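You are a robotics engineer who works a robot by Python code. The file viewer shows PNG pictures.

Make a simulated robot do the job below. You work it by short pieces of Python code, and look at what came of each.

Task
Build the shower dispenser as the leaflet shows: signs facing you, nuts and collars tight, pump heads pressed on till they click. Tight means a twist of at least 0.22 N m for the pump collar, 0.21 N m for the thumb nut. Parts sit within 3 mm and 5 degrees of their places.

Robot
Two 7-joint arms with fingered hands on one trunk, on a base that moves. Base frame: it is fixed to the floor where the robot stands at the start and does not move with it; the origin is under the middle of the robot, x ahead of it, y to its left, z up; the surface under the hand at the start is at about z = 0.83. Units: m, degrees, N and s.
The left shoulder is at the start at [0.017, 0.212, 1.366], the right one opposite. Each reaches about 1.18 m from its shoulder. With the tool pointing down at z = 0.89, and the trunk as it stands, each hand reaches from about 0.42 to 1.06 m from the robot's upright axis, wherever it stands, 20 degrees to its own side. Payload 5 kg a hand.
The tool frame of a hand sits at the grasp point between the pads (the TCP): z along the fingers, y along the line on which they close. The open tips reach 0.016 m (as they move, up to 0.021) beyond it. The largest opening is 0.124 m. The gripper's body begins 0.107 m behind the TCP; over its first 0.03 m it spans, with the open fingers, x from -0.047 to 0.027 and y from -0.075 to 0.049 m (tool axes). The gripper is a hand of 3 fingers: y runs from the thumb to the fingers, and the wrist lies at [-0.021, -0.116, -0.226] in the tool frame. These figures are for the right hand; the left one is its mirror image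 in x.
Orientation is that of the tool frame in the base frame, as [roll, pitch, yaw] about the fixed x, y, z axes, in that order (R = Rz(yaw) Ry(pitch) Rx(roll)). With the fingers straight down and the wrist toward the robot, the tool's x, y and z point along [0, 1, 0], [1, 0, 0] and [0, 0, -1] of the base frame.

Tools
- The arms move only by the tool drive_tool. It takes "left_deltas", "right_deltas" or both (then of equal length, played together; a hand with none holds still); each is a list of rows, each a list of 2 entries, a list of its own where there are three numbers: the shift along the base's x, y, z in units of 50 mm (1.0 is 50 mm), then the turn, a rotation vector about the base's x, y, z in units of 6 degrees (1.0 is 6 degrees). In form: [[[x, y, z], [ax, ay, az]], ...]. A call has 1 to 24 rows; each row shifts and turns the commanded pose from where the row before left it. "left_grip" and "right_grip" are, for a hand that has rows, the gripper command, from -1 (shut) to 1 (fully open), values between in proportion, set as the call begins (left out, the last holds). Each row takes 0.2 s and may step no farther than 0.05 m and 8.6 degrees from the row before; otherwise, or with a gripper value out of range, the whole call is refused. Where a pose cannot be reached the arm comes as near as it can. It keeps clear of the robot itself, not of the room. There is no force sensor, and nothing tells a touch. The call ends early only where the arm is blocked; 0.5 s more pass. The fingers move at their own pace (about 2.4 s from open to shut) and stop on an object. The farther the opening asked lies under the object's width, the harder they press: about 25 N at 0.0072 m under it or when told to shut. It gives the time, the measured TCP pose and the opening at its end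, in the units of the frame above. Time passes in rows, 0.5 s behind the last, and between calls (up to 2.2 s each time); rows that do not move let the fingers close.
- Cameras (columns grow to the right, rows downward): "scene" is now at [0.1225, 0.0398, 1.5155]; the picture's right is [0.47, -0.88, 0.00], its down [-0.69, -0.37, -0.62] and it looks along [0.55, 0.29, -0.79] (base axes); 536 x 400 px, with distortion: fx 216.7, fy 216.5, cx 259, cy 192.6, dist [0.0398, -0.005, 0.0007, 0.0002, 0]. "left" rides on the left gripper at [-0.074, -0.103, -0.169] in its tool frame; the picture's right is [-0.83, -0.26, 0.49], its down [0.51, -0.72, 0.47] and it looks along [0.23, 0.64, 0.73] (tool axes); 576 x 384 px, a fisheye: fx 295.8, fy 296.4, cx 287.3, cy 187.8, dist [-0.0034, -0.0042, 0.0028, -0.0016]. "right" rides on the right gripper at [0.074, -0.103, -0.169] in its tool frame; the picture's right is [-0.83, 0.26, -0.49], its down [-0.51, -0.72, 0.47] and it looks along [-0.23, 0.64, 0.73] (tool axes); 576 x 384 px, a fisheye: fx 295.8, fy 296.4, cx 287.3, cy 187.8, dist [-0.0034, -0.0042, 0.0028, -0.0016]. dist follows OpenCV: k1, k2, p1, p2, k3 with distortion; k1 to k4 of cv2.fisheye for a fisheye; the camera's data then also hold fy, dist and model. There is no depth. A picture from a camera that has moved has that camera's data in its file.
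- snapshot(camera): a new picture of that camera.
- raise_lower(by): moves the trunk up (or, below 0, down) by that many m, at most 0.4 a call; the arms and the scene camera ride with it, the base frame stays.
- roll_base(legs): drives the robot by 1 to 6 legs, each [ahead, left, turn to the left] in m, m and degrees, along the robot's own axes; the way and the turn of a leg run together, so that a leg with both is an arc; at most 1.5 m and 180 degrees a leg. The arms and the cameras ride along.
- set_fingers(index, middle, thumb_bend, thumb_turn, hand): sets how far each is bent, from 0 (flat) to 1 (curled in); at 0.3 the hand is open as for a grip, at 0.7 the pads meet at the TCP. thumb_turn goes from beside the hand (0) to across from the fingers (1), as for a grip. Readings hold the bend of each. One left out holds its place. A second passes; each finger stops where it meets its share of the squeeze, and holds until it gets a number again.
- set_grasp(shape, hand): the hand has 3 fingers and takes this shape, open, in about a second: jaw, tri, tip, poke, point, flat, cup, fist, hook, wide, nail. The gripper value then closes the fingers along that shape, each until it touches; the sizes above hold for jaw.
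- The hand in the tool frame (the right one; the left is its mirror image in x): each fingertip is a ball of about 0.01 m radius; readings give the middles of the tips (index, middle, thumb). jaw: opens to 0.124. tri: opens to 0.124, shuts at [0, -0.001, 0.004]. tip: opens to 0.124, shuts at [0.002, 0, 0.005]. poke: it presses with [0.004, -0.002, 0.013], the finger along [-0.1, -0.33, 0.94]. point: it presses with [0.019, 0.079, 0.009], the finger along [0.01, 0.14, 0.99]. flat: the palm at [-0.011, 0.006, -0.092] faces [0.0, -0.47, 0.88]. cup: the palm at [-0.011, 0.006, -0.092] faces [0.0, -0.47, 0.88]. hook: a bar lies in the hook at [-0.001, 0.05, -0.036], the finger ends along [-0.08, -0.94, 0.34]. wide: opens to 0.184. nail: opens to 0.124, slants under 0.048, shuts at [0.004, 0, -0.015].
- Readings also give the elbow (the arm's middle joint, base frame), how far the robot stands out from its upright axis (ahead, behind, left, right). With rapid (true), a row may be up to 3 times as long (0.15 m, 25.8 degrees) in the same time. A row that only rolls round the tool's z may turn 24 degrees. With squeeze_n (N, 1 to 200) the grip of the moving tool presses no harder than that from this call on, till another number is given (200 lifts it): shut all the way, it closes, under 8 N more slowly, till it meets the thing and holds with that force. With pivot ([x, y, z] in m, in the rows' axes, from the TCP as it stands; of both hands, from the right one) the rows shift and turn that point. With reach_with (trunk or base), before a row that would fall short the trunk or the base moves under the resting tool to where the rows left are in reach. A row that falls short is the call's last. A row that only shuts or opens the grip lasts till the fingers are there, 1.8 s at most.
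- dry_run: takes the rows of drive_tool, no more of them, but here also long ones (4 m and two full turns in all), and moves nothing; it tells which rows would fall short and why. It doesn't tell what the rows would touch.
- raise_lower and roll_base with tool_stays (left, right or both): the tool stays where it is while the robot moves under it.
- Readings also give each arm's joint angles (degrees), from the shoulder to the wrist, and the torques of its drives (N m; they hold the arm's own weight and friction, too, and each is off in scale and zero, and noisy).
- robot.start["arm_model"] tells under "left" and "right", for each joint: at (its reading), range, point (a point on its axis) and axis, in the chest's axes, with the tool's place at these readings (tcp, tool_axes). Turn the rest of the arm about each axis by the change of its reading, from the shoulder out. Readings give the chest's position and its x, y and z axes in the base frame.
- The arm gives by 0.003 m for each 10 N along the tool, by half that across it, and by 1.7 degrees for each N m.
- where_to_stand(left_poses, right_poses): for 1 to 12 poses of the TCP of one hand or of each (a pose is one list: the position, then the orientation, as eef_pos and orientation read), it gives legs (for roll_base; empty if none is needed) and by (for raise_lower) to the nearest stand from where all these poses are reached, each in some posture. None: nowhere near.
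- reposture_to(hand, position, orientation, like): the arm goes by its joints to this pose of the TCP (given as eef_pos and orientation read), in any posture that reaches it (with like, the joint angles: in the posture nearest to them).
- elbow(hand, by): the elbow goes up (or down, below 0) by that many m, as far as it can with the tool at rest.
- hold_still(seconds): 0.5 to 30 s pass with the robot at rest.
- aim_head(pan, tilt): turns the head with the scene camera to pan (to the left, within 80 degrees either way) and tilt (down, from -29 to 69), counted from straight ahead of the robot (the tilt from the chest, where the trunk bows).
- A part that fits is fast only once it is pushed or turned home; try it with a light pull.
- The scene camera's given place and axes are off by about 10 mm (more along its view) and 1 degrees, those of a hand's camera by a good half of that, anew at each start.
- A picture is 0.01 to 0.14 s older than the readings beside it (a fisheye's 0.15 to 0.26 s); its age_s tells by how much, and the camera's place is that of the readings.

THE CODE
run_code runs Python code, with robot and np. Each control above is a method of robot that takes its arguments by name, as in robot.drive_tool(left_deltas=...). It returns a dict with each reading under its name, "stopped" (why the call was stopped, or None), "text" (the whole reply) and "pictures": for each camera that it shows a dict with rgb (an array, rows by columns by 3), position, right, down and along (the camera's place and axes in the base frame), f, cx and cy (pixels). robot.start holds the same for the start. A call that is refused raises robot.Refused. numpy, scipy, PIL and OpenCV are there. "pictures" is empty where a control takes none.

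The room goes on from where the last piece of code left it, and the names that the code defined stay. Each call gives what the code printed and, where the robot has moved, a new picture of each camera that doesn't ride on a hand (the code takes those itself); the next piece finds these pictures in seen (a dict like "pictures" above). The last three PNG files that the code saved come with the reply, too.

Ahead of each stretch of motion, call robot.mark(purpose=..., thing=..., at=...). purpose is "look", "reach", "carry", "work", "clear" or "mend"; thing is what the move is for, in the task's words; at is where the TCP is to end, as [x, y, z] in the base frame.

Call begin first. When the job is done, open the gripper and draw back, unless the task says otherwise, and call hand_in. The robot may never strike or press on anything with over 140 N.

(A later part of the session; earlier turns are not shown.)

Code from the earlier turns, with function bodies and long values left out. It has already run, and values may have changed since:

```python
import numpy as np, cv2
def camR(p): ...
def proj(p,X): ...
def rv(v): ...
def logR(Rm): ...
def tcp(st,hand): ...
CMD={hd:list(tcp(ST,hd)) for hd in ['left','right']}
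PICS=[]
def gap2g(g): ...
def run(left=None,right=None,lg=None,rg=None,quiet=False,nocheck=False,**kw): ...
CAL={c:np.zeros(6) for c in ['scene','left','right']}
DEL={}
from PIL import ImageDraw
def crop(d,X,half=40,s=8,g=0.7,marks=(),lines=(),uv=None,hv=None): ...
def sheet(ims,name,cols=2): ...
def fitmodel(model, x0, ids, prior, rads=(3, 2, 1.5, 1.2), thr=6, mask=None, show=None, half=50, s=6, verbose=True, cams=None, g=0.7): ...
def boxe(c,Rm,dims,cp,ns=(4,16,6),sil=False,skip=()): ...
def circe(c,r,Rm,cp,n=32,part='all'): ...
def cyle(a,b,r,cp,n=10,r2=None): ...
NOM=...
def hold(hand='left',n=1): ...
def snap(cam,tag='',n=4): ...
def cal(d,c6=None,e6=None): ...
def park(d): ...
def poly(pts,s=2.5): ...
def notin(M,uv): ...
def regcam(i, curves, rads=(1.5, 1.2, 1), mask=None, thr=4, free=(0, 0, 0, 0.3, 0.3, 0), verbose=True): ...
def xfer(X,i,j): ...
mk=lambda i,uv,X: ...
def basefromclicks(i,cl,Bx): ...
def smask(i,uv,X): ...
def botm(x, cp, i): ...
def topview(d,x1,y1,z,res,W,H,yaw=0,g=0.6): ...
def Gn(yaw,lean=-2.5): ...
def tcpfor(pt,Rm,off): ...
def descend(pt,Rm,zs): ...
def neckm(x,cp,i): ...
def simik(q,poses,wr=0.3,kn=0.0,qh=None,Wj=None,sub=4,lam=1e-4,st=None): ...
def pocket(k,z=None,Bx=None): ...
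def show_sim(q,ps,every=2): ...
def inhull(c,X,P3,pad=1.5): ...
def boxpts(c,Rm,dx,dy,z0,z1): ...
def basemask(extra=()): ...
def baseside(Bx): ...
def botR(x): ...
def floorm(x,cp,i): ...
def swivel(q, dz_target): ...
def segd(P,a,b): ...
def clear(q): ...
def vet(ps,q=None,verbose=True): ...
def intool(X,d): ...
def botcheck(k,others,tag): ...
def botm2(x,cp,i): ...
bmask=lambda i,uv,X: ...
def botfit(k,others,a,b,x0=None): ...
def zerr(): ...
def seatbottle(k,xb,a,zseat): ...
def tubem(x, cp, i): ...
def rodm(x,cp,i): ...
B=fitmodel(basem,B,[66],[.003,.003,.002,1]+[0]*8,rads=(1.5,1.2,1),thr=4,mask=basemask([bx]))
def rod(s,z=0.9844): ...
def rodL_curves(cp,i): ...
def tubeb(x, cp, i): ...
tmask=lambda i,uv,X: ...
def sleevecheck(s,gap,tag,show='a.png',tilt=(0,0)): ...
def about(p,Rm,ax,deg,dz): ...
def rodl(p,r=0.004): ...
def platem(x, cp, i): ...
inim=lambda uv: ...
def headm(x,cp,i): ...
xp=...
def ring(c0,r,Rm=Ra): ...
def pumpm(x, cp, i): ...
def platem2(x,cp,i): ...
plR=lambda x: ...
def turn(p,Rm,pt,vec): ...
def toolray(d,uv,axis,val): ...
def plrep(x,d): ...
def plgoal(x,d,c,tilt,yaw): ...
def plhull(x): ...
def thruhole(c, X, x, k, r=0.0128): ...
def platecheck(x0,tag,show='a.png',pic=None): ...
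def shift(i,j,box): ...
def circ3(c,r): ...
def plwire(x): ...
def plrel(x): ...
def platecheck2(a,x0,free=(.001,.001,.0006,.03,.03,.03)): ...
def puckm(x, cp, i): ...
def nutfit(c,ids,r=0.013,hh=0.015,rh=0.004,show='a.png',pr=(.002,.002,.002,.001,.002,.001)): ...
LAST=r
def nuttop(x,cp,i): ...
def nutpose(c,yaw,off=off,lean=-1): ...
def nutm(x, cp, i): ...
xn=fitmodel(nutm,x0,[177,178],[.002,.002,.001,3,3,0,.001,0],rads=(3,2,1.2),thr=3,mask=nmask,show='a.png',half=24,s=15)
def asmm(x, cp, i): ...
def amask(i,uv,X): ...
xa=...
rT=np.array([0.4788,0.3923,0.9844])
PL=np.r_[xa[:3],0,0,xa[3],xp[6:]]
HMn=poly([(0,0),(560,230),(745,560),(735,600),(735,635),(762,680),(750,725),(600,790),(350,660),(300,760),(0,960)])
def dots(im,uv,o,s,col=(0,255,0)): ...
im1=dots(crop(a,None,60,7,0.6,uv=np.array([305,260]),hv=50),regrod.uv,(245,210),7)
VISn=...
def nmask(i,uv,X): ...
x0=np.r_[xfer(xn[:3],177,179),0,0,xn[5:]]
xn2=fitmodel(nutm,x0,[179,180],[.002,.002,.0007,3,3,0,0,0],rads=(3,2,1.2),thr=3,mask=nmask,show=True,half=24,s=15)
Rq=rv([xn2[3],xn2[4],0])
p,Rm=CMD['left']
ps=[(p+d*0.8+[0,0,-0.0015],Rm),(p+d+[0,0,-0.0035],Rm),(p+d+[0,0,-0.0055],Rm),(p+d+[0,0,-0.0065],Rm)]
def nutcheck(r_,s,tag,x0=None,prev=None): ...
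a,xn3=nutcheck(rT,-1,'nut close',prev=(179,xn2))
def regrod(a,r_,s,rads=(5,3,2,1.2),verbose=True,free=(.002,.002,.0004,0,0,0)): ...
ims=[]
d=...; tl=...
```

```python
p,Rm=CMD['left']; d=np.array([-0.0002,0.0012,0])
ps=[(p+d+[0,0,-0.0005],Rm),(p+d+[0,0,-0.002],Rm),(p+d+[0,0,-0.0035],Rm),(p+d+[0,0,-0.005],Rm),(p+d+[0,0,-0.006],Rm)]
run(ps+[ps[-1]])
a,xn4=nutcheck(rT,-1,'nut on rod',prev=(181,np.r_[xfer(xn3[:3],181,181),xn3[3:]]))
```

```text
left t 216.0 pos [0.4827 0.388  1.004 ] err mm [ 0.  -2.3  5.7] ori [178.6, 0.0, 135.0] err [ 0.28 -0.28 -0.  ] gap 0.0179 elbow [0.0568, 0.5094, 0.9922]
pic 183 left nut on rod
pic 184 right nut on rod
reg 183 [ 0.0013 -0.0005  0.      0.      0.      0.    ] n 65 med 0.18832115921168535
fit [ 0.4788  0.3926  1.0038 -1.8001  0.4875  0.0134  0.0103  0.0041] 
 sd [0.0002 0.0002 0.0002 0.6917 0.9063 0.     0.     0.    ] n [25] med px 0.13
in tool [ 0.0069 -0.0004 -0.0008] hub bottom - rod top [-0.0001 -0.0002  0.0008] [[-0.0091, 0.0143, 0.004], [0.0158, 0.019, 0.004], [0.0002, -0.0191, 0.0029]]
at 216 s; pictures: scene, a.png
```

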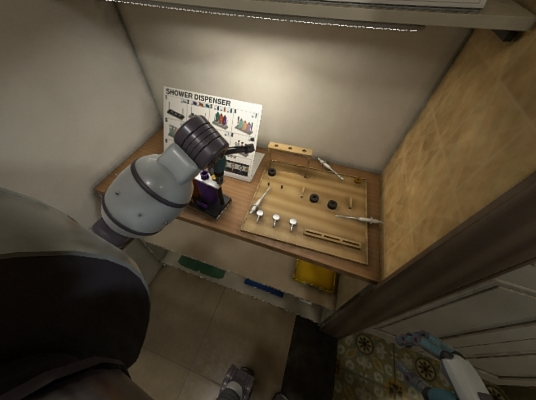

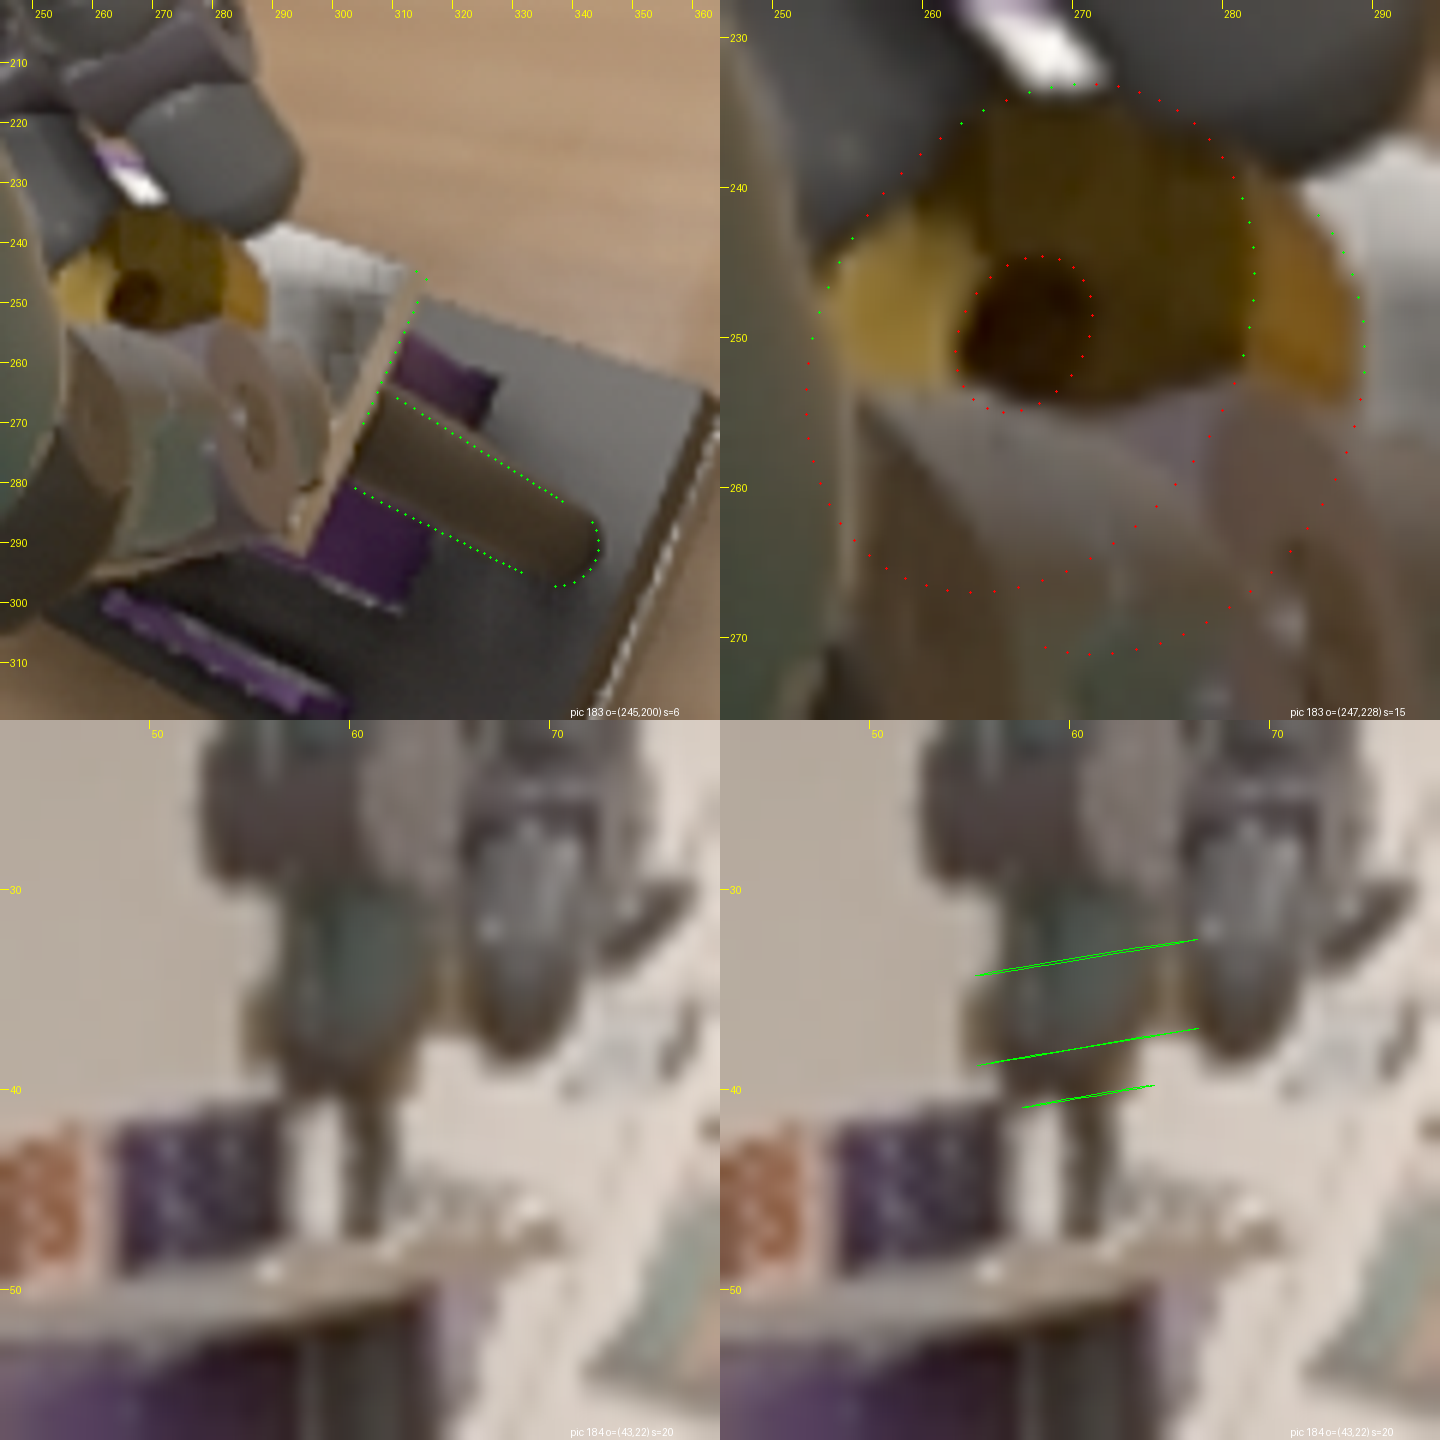

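```python
noff=np.array([0.0066,0.0,0.0])
p,Rm=CMD['left']; axn=p+Rm@noff+[0.0006,0,0]; print('axis in cmd frame',axn,rT)
robot.mark(purpose='work',thing='thumb nut 1',at=list(p))
def spin(ax,y0,y1,z0,z1,step=12,off=None,lean=-1,ease=True):
    off=noff if off is None else off
    n=max(1,int(np.ceil(abs(y1-y0)/step)))
    f=np.linspace(0,1,n+1)[1:]
    return [nutpose(np.r_[ax[:2],z0+(z1-z0)*t],y0+(y1-y0)*t,off,lean) for t in f]
z0=axn[2]+0.002
ps=[nutpose(np.r_[axn[:2],z0],133,noff)]+spin(axn,133,85,z0,z0-0.0003,step=8)
if vet(ps):
    run(ps+[ps[-1]])
    a,xn5=nutcheck(rT,-1,'nut turned 50',prev=(183,xn4))
```

```text
axis in cmd frame [0.4786 0.395  0.9983] [0.4788 0.3923 0.9844]
rows 7 clear asm/shelf/wall/table [0.171 0.233 0.156 0.211] err 0.0 margin [ 63.  62. 134.   7. 120.   6. 113.] end [ -3.  51.  13. 134.  44. -77.  22.] [-0.02  0.59  1.07]
left t 217.9 pos [0.4775 0.3865 1.0021] err mm [-0.5 -1.9  2.1] ori [178.8, 0.0, 84.9] err [-0.02 -0.2  -0.1 ] gap 0.0179 elbow [-0.0205, 0.5904, 1.0755]
pic 185 left nut turned 50
pic 186 right nut turned 50
reg 185 [ 0.003   0.0014 -0.0054  0.      0.      0.    ] n 72 med 0.15568284794519868
fit [ 0.4799  0.3947  0.9973 -3.4616  0.6004  0.0134  0.0103  0.0041] 
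 sd [0.0003 0.0001 0.0002 0.9974 0.9376 0.     0.     0.    ] n [29] med px 0.13
in tool [ 0.0065 -0.001  -0.0008] hub bottom - rod top [ 0.001   0.0014 -0.0057] [[-0.0091, 0.0143, 0.004], [0.0158, 0.019, 0.004], [-0.001, -0.0189, 0.0033]]
at 218 s; pictures: scene, a.png
```

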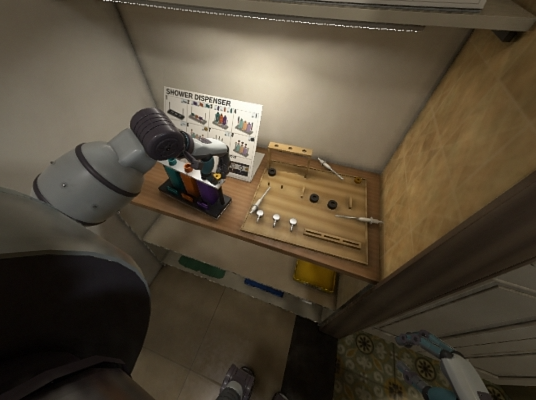

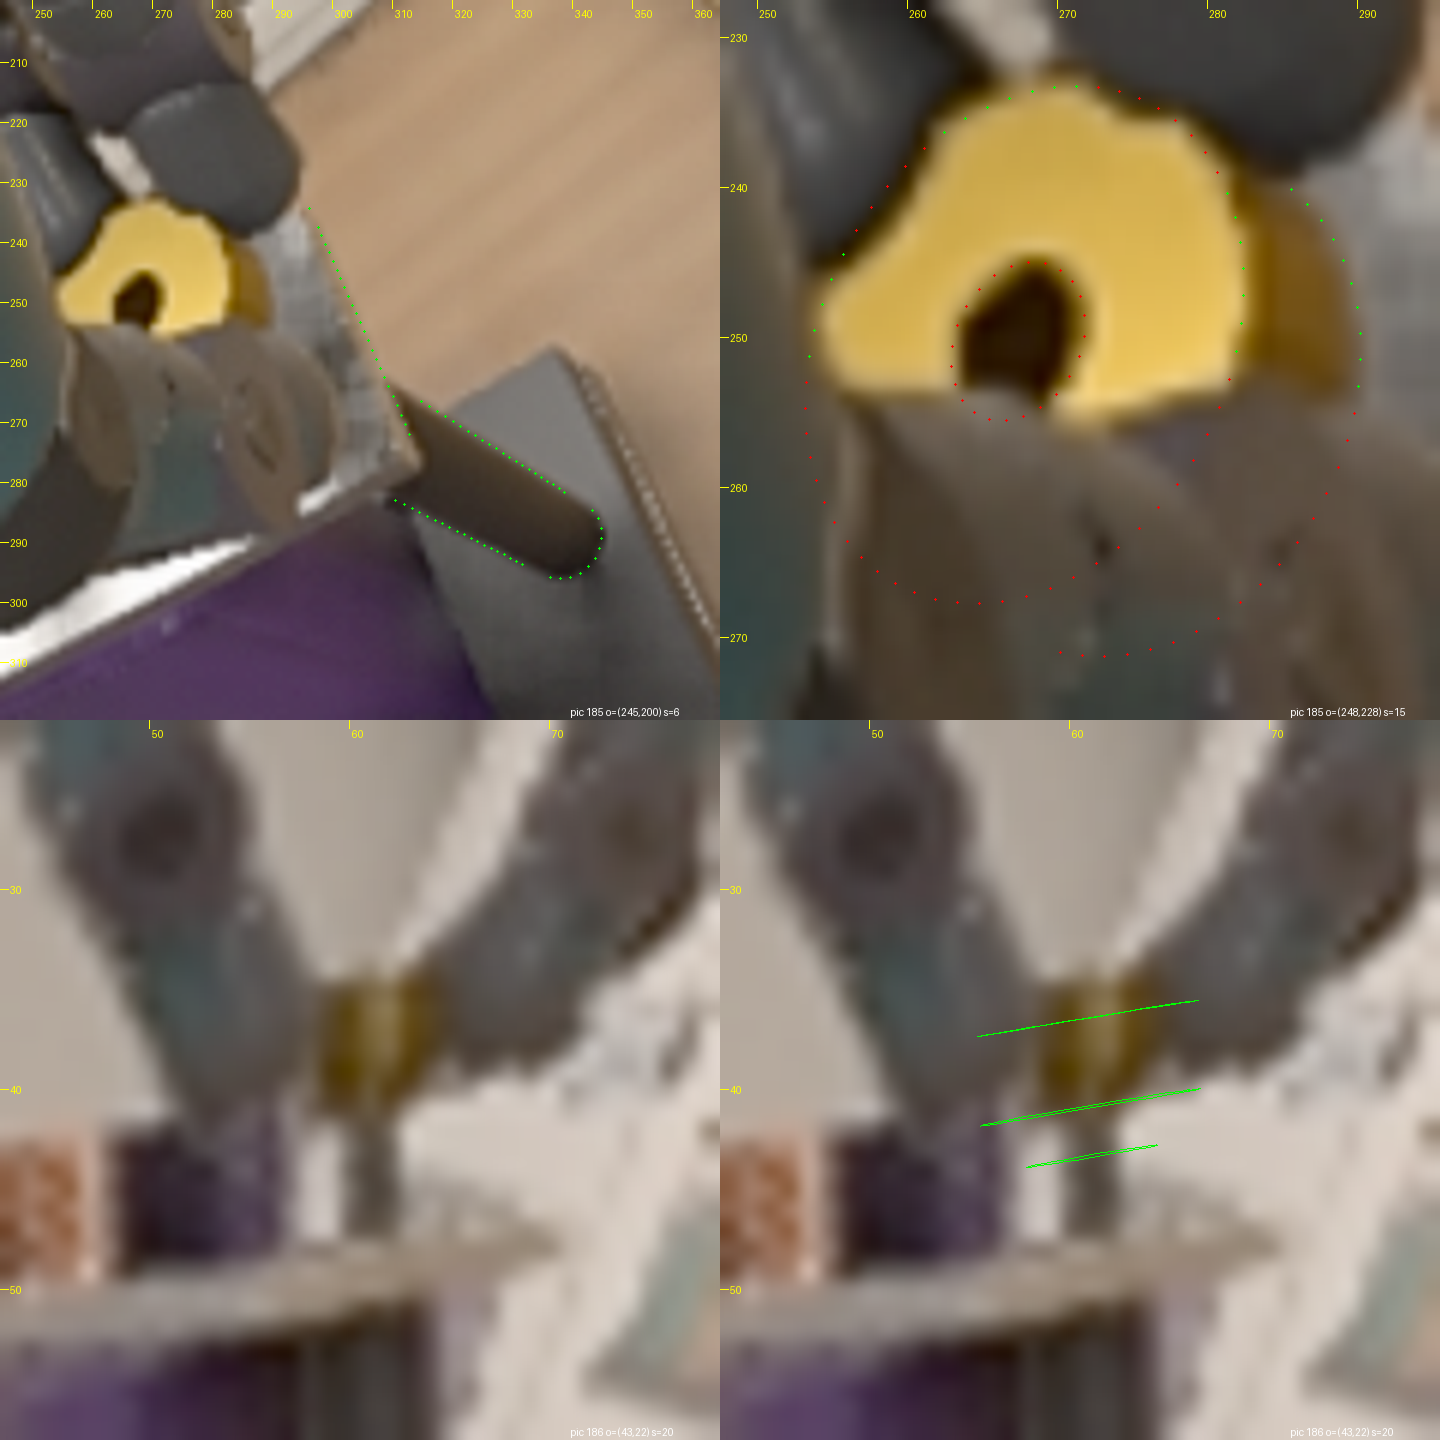

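```python
zc=z0-0.0003
ps=[nutpose(np.r_[axn[:2],zc-0.0012],85,noff),nutpose(np.r_[axn[:2],zc-0.0025],85,noff)]
run(ps+[ps[-1]]); print('zerr',zerr())
zc-=0.0025
if zerr()>0.003:
    ps=spin(axn,85,-10,zc,zc-0.0003,step=8)
    if vet(ps):
        run(ps+[ps[-1]]); zc-=0.0003
a=snap('left','nut stroke 1'); b=park(snap('right','nut stroke 1')); print(LAST['left_fingertips'])
sheet([crop(a,None,60,6,0.6,uv=np.array([305,260]),hv=60),crop(b,rT+[0,0,0.005],18,20,0.6)],'a.png')
```

```text
left t 218.5 pos [0.477  0.3863 0.9994] err mm [-1.  -2.1  1.9] ori [178.8, 0.1, 84.9] err [-0.12 -0.19 -0.1 ] gap 0.0181 elbow [-0.0209, 0.5865, 1.0728]
zerr 0.001894733817099703
pic 187 left nut stroke 1
pic 188 right nut stroke 1
[[-0.0091, 0.0143, 0.004], [0.0158, 0.019, 0.004], [-0.001, -0.0189, 0.0033]]
at 219 s; pictures: scene, a.png
```

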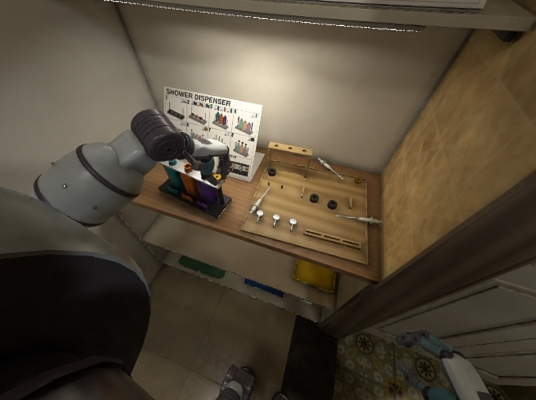

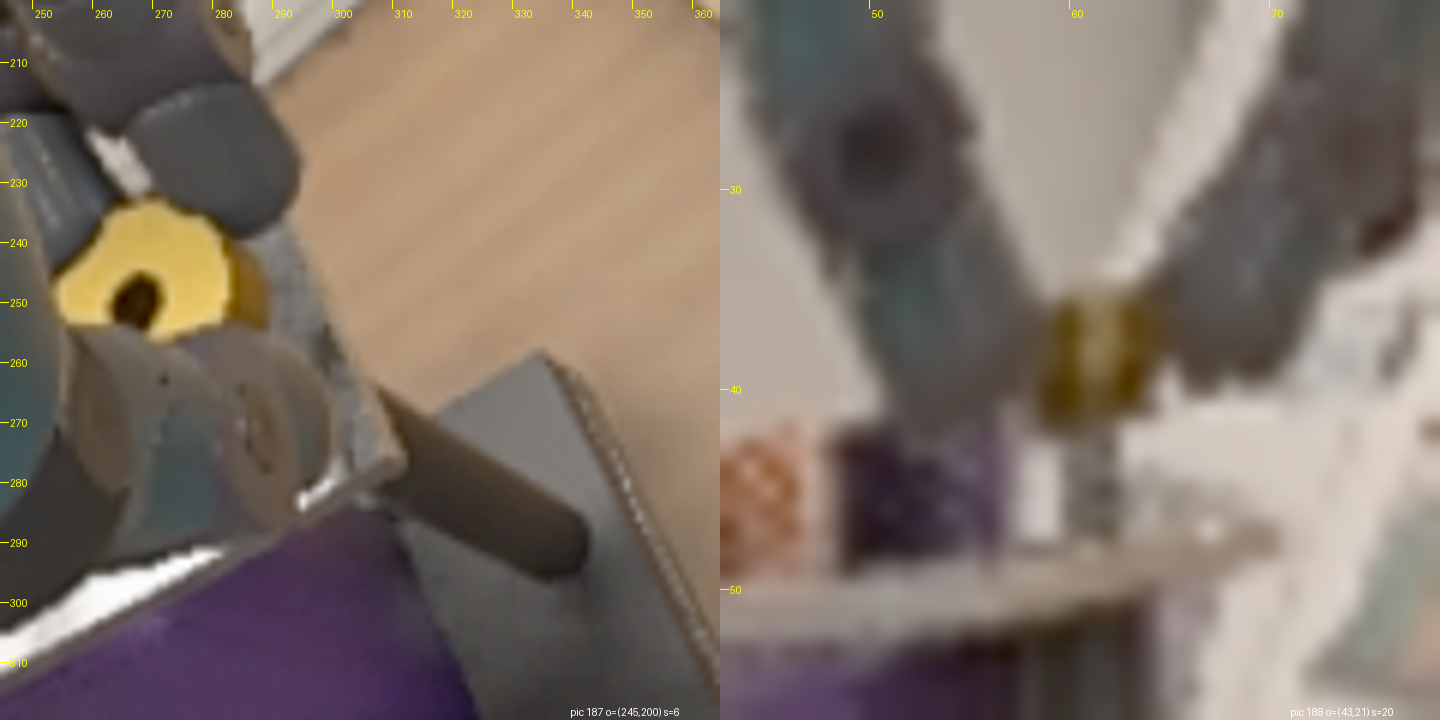

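```python
for k in range(6):
    ps=[nutpose(np.r_[axn[:2],zc-0.0015],85,noff),nutpose(np.r_[axn[:2],zc-0.003],85,noff)]
    run(ps); zc-=0.003
    if zerr()>0.0032: break
print(zc,LAST['left_fingertips'])
a=snap('left','nut down'); b=park(snap('right','nut down'))
sheet([crop(a,None,60,6,0.6,uv=np.array([305,260]),hv=60),crop(b,rT+[0,0,0.005],18,20,0.6)],'a.png')
```

```text
left t 219.1 pos [0.477  0.3866 0.9972] err mm [-1.  -1.8  2.7] ori [178.8, 0.0, 84.9] err [-0.02 -0.2  -0.1 ] gap 0.0181 elbow [-0.0202, 0.5878, 1.0766]
left t 219.8 pos [0.4777 0.3859 0.9925] err mm [-0.3 -2.5  1. ] ori [178.8, 0.0, 84.8] err [-0.02 -0.2  -0.2 ] gap 0.018 elbow [-0.0243, 0.5851, 1.0719]
left t 220.4 pos [0.4777 0.3852 0.9914] err mm [-0.3 -3.2  2.9] ori [178.6, -0.1, 84.8] err [ 0.06 -0.41 -0.2 ] gap 0.0181 elbow [-0.0262, 0.5846, 1.0716]
left t 221.0 pos [0.4778 0.3851 0.9909] err mm [-0.2 -3.3  5.4] ori [178.6, -0.1, 84.8] err [ 0.06 -0.41 -0.2 ] gap 0.0185 elbow [-0.0255, 0.5882, 1.07]
0.9855052661829002 [[-0.0091, 0.0143, 0.004], [0.0158, 0.019, 0.004], [-0.001, -0.0189, 0.0033]]
pic 189 left nut down
pic 190 right nut down
at 221 s; pictures: scene, a.png
```

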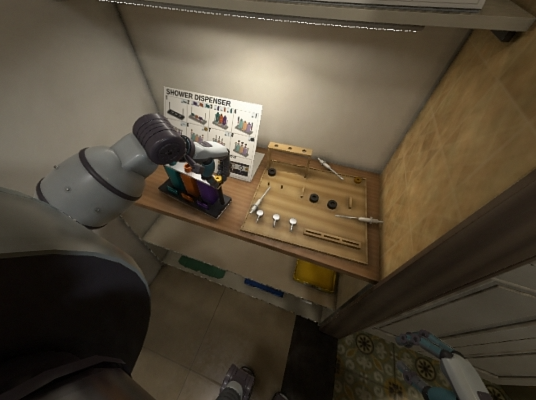

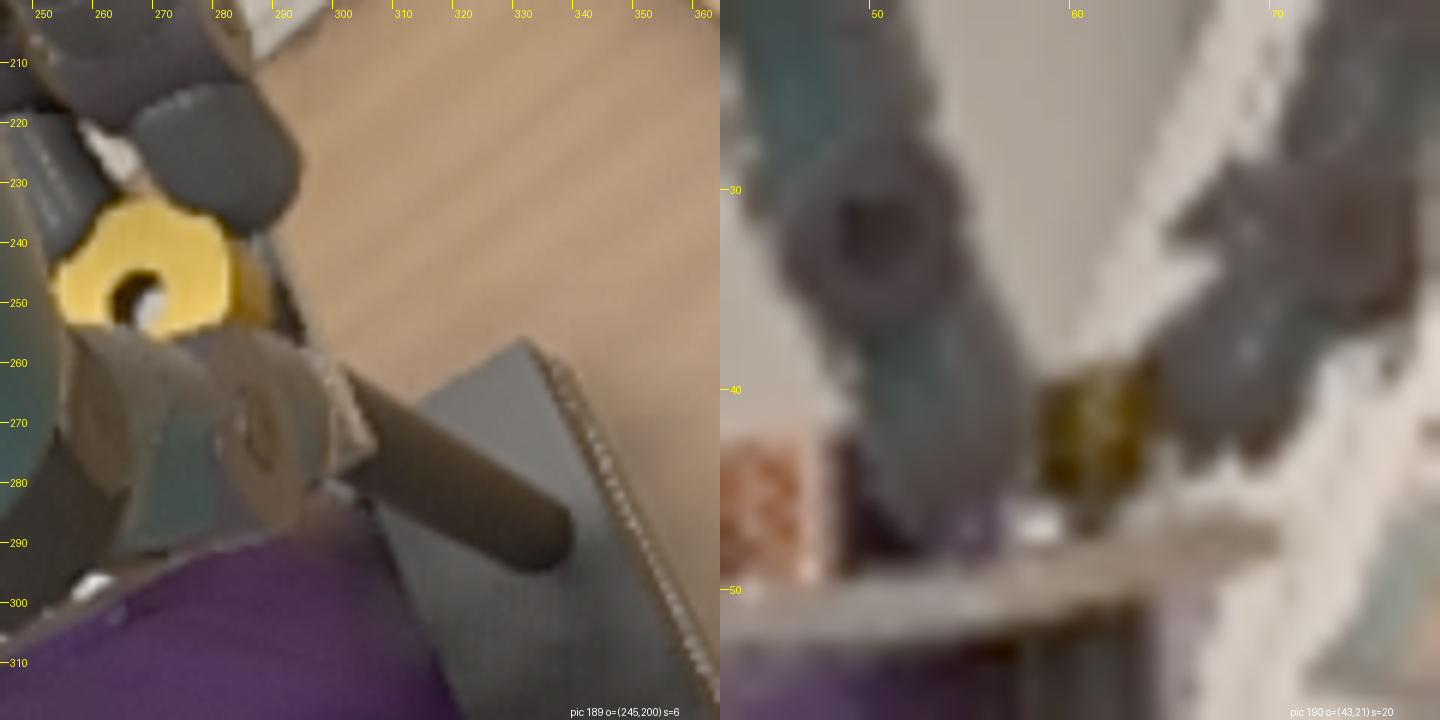

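```python
axn=np.array([0.4786,0.3933,0]); zc=0.9882
ps=[nutpose(np.r_[axn[:2],zc],83,noff)]+spin(axn,83,-10,zc,zc-0.0004,step=12)
if vet(ps):
    run(ps+[ps[-1]]); zc-=0.0004
a=snap('left','nut stroke 1'); b=park(snap('right','nut stroke 1')); print(LAST['left_fingertips'],LAST['left_joint torques'])
sheet([crop(a,None,90,4,0.6,uv=np.array([305,260]),hv=90),crop(b,rT+[0,0,0.005],18,20,0.6)],'a.png')
```

```text
rows 9 clear asm/shelf/wall/table [0.134 0.116 0.115 0.237] err 0.0 margin [ 60.  74. 133.  11.  63.  23.  96.] end [ 21.  61.  -9. 107. 101. -92. -76.] [0.09 0.63 1.15]
left t 223.1 pos [0.4716 0.3938 0.9916] err mm [-0.5 -0.6  3.8] ori [178.6, -0.2, -10.1] err [-0.43 -0.13 -0.1 ] gap 0.0181 elbow [0.0966, 0.6319, 1.1516]
pic 191 left nut stroke 1
pic 192 right nut stroke 1
[[-0.0085, 0.0133, 0.0034], [0.0144, 0.0192, 0.0046], [-0.0009, -0.0196, 0.0029]] [19.86, 25.81, 15.24, 5.41, 0.79, 1.59, -0.03]
at 223 s; pictures: scene, a.png
```

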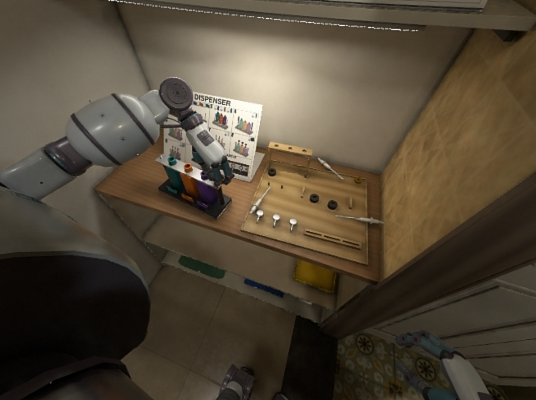

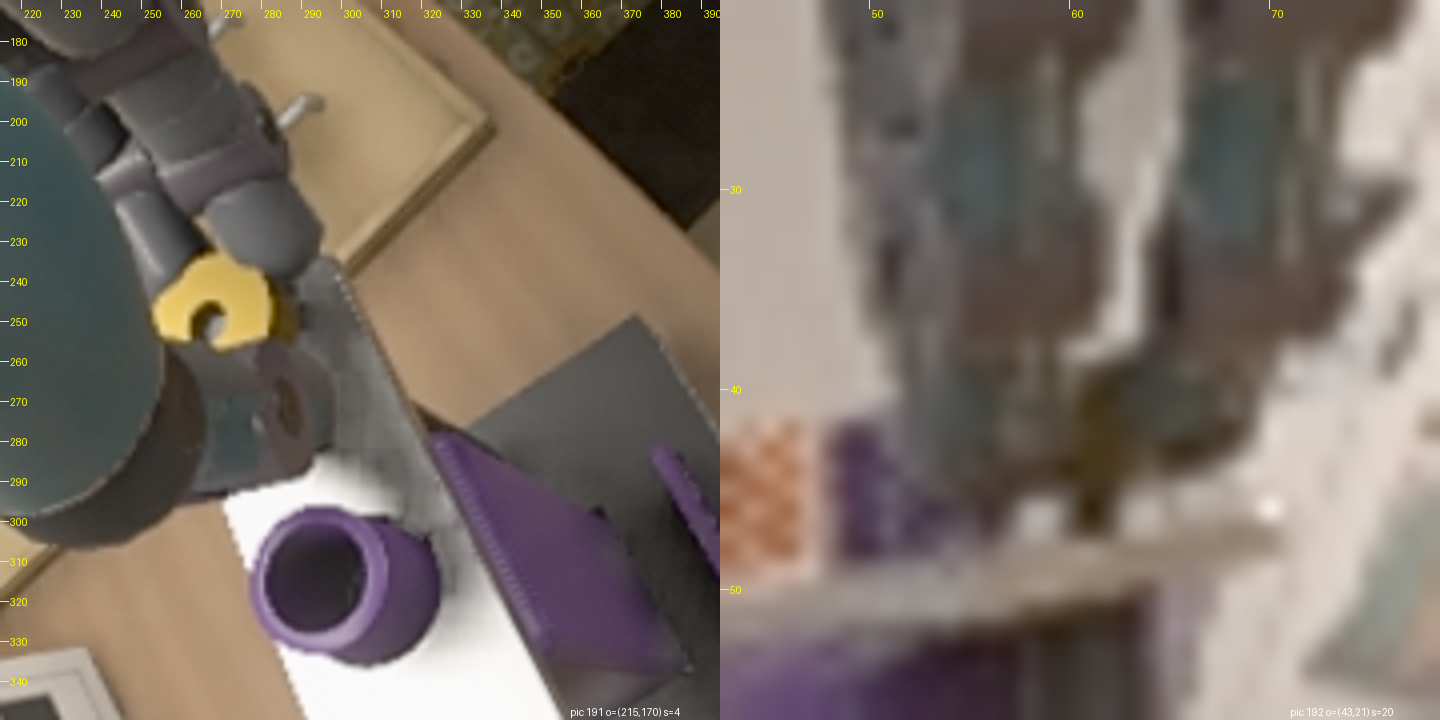

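```python
def eased(y0,y1,step):
    n=max(2,int(np.ceil(abs(y1-y0)/step))+1); w=np.ones(n); w[0]=w[-1]=0.5; return np.cumsum(w)/w.sum()
def spin2(ax,y0,y1,z0,z1,step,off,lean=-1):
    return [nutpose(np.r_[ax[:2],z0+(z1-z0)*t],y0+(y1-y0)*t,off,lean) for t in eased(y0,y1,step)]
def curyaw(): return np.degrees(np.arctan2(CMD['left'][1][1,0],CMD['left'][1][0,0]))
def errs():
    p,Rm=tcp(LAST,'left'); return np.round((p-CMD['left'][0])*1000,1),np.round(logR(Rm@CMD['left'][1].T),2)
def back(ax,y1,z,gap,off,step=16):
    p0,R0=CMD['left']; y0=curyaw(); ps=spin2(ax,y0,y1,p0[2],z,step,off)
    run(hold('left',1)+ps,lg=gap2g(gap),quiet=True)
def fwd(ax,y1,dz,off,sq,step=12):
    p0,R0=CMD['left']; y0=curyaw(); ps=spin2(ax,y0,y1,p0[2],p0[2]-dz,step,off)
    run(hold('left',1)+ps,lg=-1,squeeze_n=sq,quiet=True)
    e=errs(); print('t',LAST['clock'],'z',LAST['left_eef_pos'][2],'err',e[0],e[1],'gap',LAST['left_finger_gap'],'tips',np.round(np.array(LAST['left_fingertips'])*1000,1).tolist(),'elb',LAST['left_elbow'][2],'tq',LAST['left_joint torques'][4:])
noff=np.array([0.0045,0.0005,0])
# simulate elbow drift over cycles
q=LAST['left_joint angles']
for k in range(8):
    o=simik(q,spin2(axn,-10 if k==0 else 5,125,0.989,0.989,16,noff)); q=o[-1][0]; e1=o[-1][1]
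    o=simik(q,spin2(axn,125,5,0.989,0.989,12,noff)); q=o[-1][0]; print(k,e1.round(2),o[-1][1].round(2),q.round(),max(a_[2] for a_ in o))
```

```text
0 [0.03 0.55 1.02] [0.06 0.65 1.17] [ 14.  66.  -6. 111. 101. -79. -64.] 1.756122306585063e-08
1 [0.03 0.57 1.04] [0.07 0.65 1.19] [ 15.  68.  -8. 111. 103. -77. -65.] 3.937140783709567e-08
2 [0.03 0.58 1.07] [0.07 0.66 1.21] [ 16.  71. -11. 111. 104. -75. -65.] 1.7437772737699847e-07
3 [0.04 0.61 1.09] [0.07 0.67 1.22] [ 17.  73. -14. 111. 106. -73. -66.] 4.923988448699444e-05
4 [0.07 0.66 1.21] [0.13 0.67 1.43] [-37. 104.  21. 111. 133. -47. -83.] 1.1191454001329937e-05
5 [0.07 0.66 1.21] [0.13 0.67 1.43] [-37. 104.  21. 111. 133. -47. -83.] 5.928705190838258e-06
6 [0.07 0.66 1.21] [0.13 0.67 1.43] [-37. 104.  21. 111. 133. -47. -83.] 5.080179723053249e-06
7 [0.07 0.66 1.21] [0.13 0.67 1.43] [-37. 104.  21. 111. 133. -47. -83.] 4.788030660097015e-06
at 223 s; pictures: none, as the robot has not moved
```

```python
zc=0.9890
back(axn,125,zc,0.029,noff)
print(errs(),LAST['left_elbow'],LAST['left_fingertips'])
a0=snap('left','nut open 1')
r=robot.elbow(hand='left',by=0.95-LAST['left_elbow'][2]); LAST=r; print(r['clock'],r['left_elbow'],r['left_joint angles'],errs())
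fwd(axn,5,0.001,noff,20)
a=snap('left','nut stroke 2'); b=park(snap('right','nut stroke 2'))
sheet([crop(a0,None,45,8,0.6,uv=np.array([280,250])),crop(a,None,45,8,0.6,uv=np.array([280,250])),crop(b,rT+[0,0,0.005],18,20,0.6)],'a.png')
```

```text
(array([ 1. , -0.5,  0.5]), array([ 0.01, -0.36,  0.  ])) [0.0269, 0.5462, 1.0238] [[-0.0095, 0.0239, 0.0048], [0.0157, 0.0238, 0.0048], [-0.0005, -0.0262, 0.0027]]
pic 193 left nut open 1
227.8 [0.0337, 0.4466, 0.9463] [7.7, 28.6, 7.3, 137.1, 7.5, -104.5, 40.7] (array([ 0.4, -0.7,  0.9]), array([-0.02, -0.14, -0.1 ]))
t 231.2 z 0.9894 err [-0.2 -0.1  1.4] [ 0.11 -0.09  0.  ] gap 0.0188 tips [[-9.2, 15.3, 4.3], [15.8, 18.3, 3.9], [-1.3, -20.7, 2.6]] elb 1.0908 tq [1.11, 0.86, 0.17]
pic 194 left nut stroke 2
pic 195 right nut stroke 2
at 231 s; pictures: scene, a.png
```

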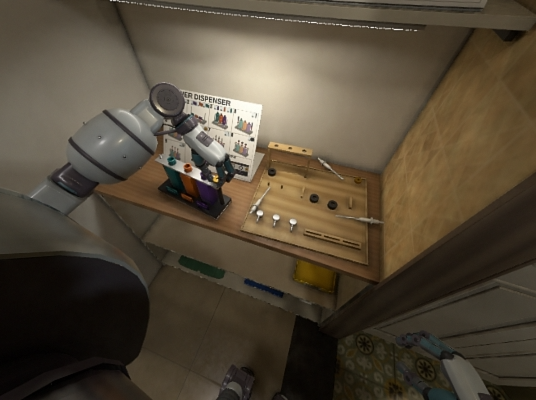

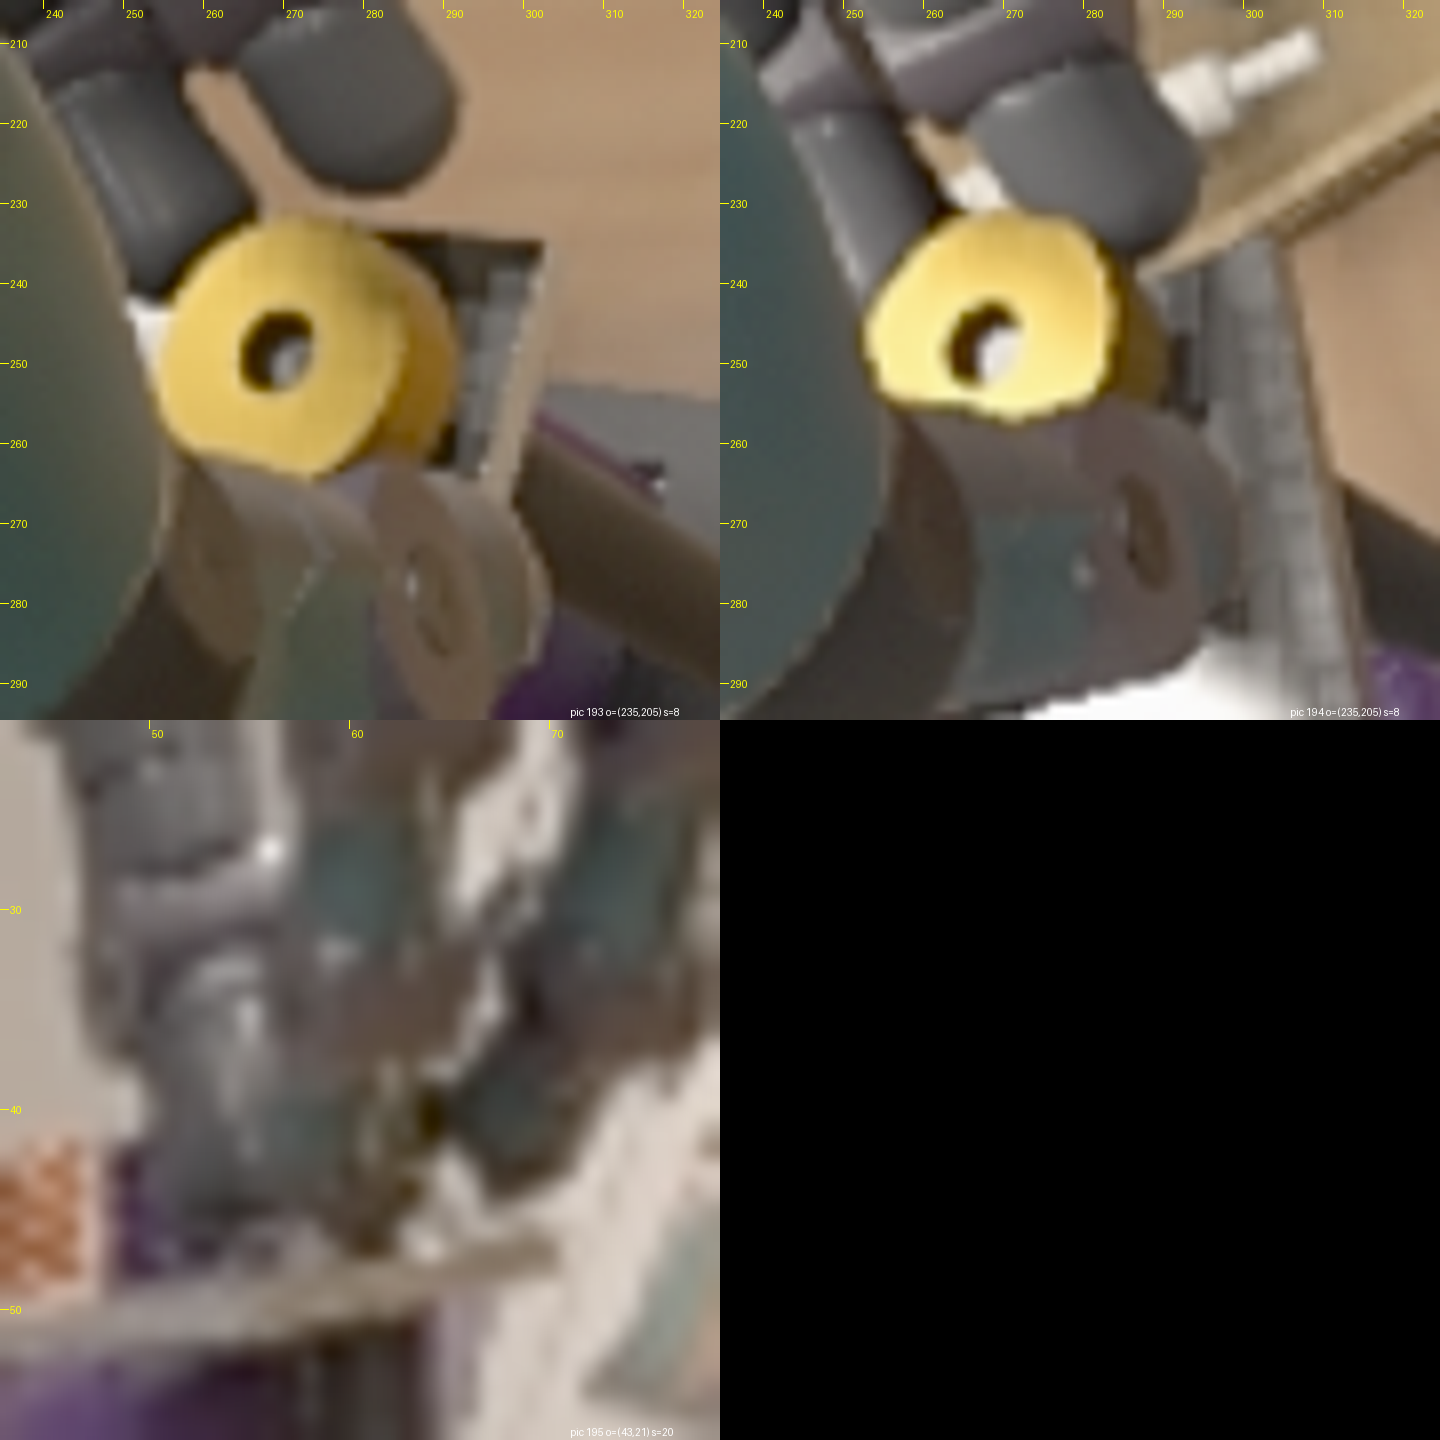

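```python
def cycle(ax,yhi,ylo,z,dz,off,sq,gap,tag,elb=1.0,pics=True):
    back(ax,yhi,z,gap,off)
    a0=snap('left',tag+' open',n=2); b0=park(snap('right',tag+' open',n=2))
    if LAST['left_elbow'][2]>elb:
        r=robot.elbow(hand='left',by=elb-0.065-LAST['left_elbow'][2]); globals()['LAST']=r
    fwd(ax,ylo,dz,off,sq)
    return a0,b0
ims=[]
zc=0.9885
for k in range(3):
    a0,b0=cycle(axn,125,5,zc,0.0009,noff,20,0.029,'nut1',elb=1.01); zc-=0.0007
    ims+=[crop(a0,None,30,8,0.6,uv=np.array([275,250])),crop(b0,rT+[0,0,0.0],15,16,0.6)]
    if errs()[1][2]>0.45: break
sheet(ims,'a.png')
```

```text
pic 196 left nut1 open
pic 197 right nut1 open
t 237.7 z 0.9897 err [-0.8 -1.5  2.1] [-0.29 -0.13 -0.3 ] gap 0.0171 tips [[-8.8, 15.0, 4.4], [16.3, 18.1, 5.0], [-2.2, -20.0, 2.7]] elb 1.1061 tq [0.51, 1.02, 0.03]
pic 198 left nut1 open
pic 199 right nut1 open
t 244.6 z 0.9888 err [-1.3 -2.1  1.9] [ 0.02 -0.2   0.  ] gap 0.0196 tips [[-9.3, 15.4, 3.3], [15.9, 19.8, 5.1], [-1.3, -20.8, 2.5]] elb 1.1167 tq [0.97, 0.69, 0.14]
pic 200 left nut1 open
pic 201 right nut1 open
t 250.9 z 0.9881 err [-0.9 -1.4  1.9] [-0.3  -0.03 -0.1 ] gap 0.0177 tips [[-7.9, 15.4, 2.9], [14.8, 19.2, 4.2], [-1.6, -17.7, 3.0]] elb 1.1307 tq [0.77, 1.31, 0.0]
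at 251 s; pictures: scene, a.png
```

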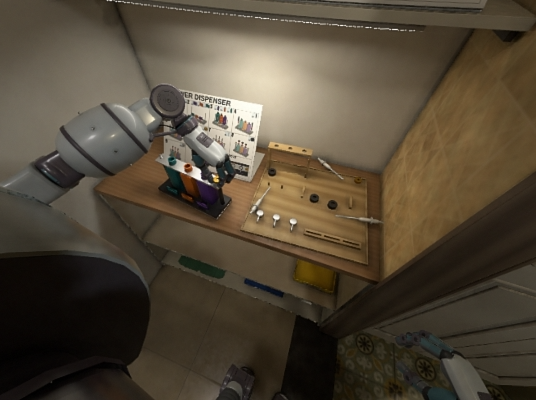

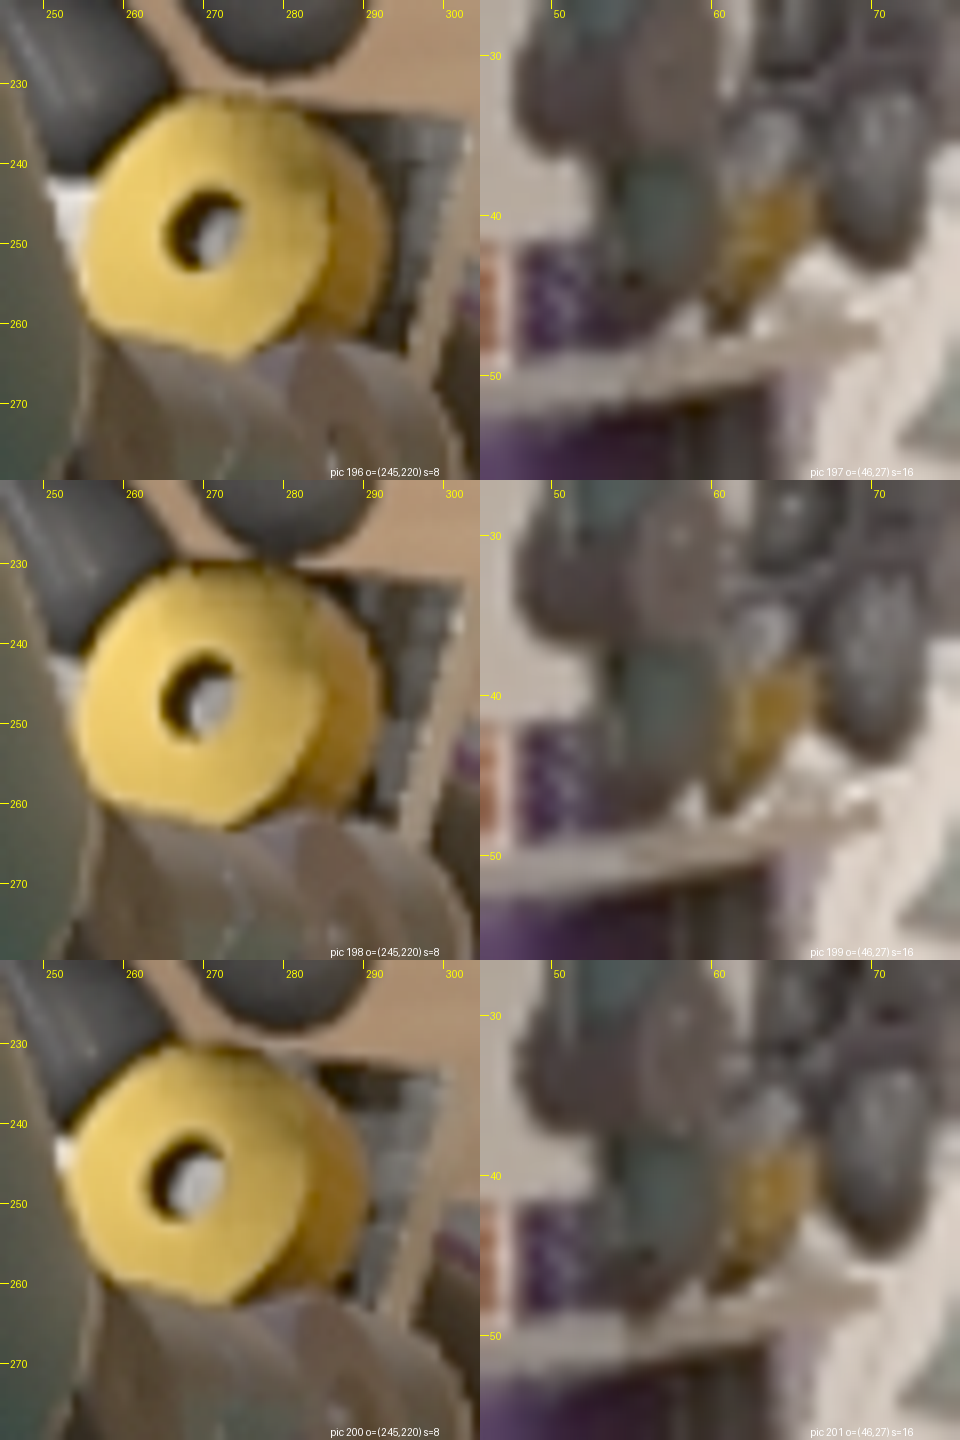

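```python
ims=[]
zc=0.9876
for k in range(4):
    a0,b0=cycle(axn,122,3,zc,0.0005,noff,20,0.029,'nut1',elb=1.005); zc-=0.0004
    ims+=[crop(a0,None,30,8,0.6,uv=np.array([275,250])),crop(b0,rT+[0,0,0.0],15,16,0.6)]
    if errs()[1][2]>0.4: break
sheet(ims,'a.png',cols=4)
```

```text
pic 202 left nut1 open
pic 203 right nut1 open
t 257.6 z 0.9879 err [-1.9 -1.   0.8] [-0.2  -0.01  0.3 ] gap 0.0168 tips [[-8.7, 15.1, 3.8], [15.7, 19.3, 4.4], [-1.1, -19.3, 2.9]] elb 1.1471 tq [1.19, 1.26, 0.04]
pic 204 left nut1 open
pic 205 right nut1 open
t 265.8 z 0.9867 err [-1.8 -0.1  0. ] [ 0.01 -0.2   0.  ] gap 0.017 tips [[-7.8, 15.0, 3.9], [15.5, 18.2, 5.6], [-1.6, -19.4, 3.6]] elb 1.081 tq [0.88, 1.35, -0.03]
pic 206 left nut1 open
pic 207 right nut1 open
t 272.4 z 0.9874 err [ 0.1 -2.3  1.1] [-0.01  0.1   0.1 ] gap 0.0195 tips [[-8.5, 14.6, 3.6], [15.4, 18.0, 5.3], [-0.2, -21.3, 2.2]] elb 1.087 tq [0.65, 0.42, 0.1]
pic 208 left nut1 open
pic 209 right nut1 open
t 278.9 z 0.9869 err [-1.7 -1.1  1. ] [-0.21  0.09  0.1 ] gap 0.0178 tips [[-7.7, 14.9, 4.0], [16.4, 18.9, 5.5], [-0.8, -19.1, 3.1]] elb 1.1015 tq [0.39, 1.01, 0.01]
at 279 s; pictures: scene, a.png
```

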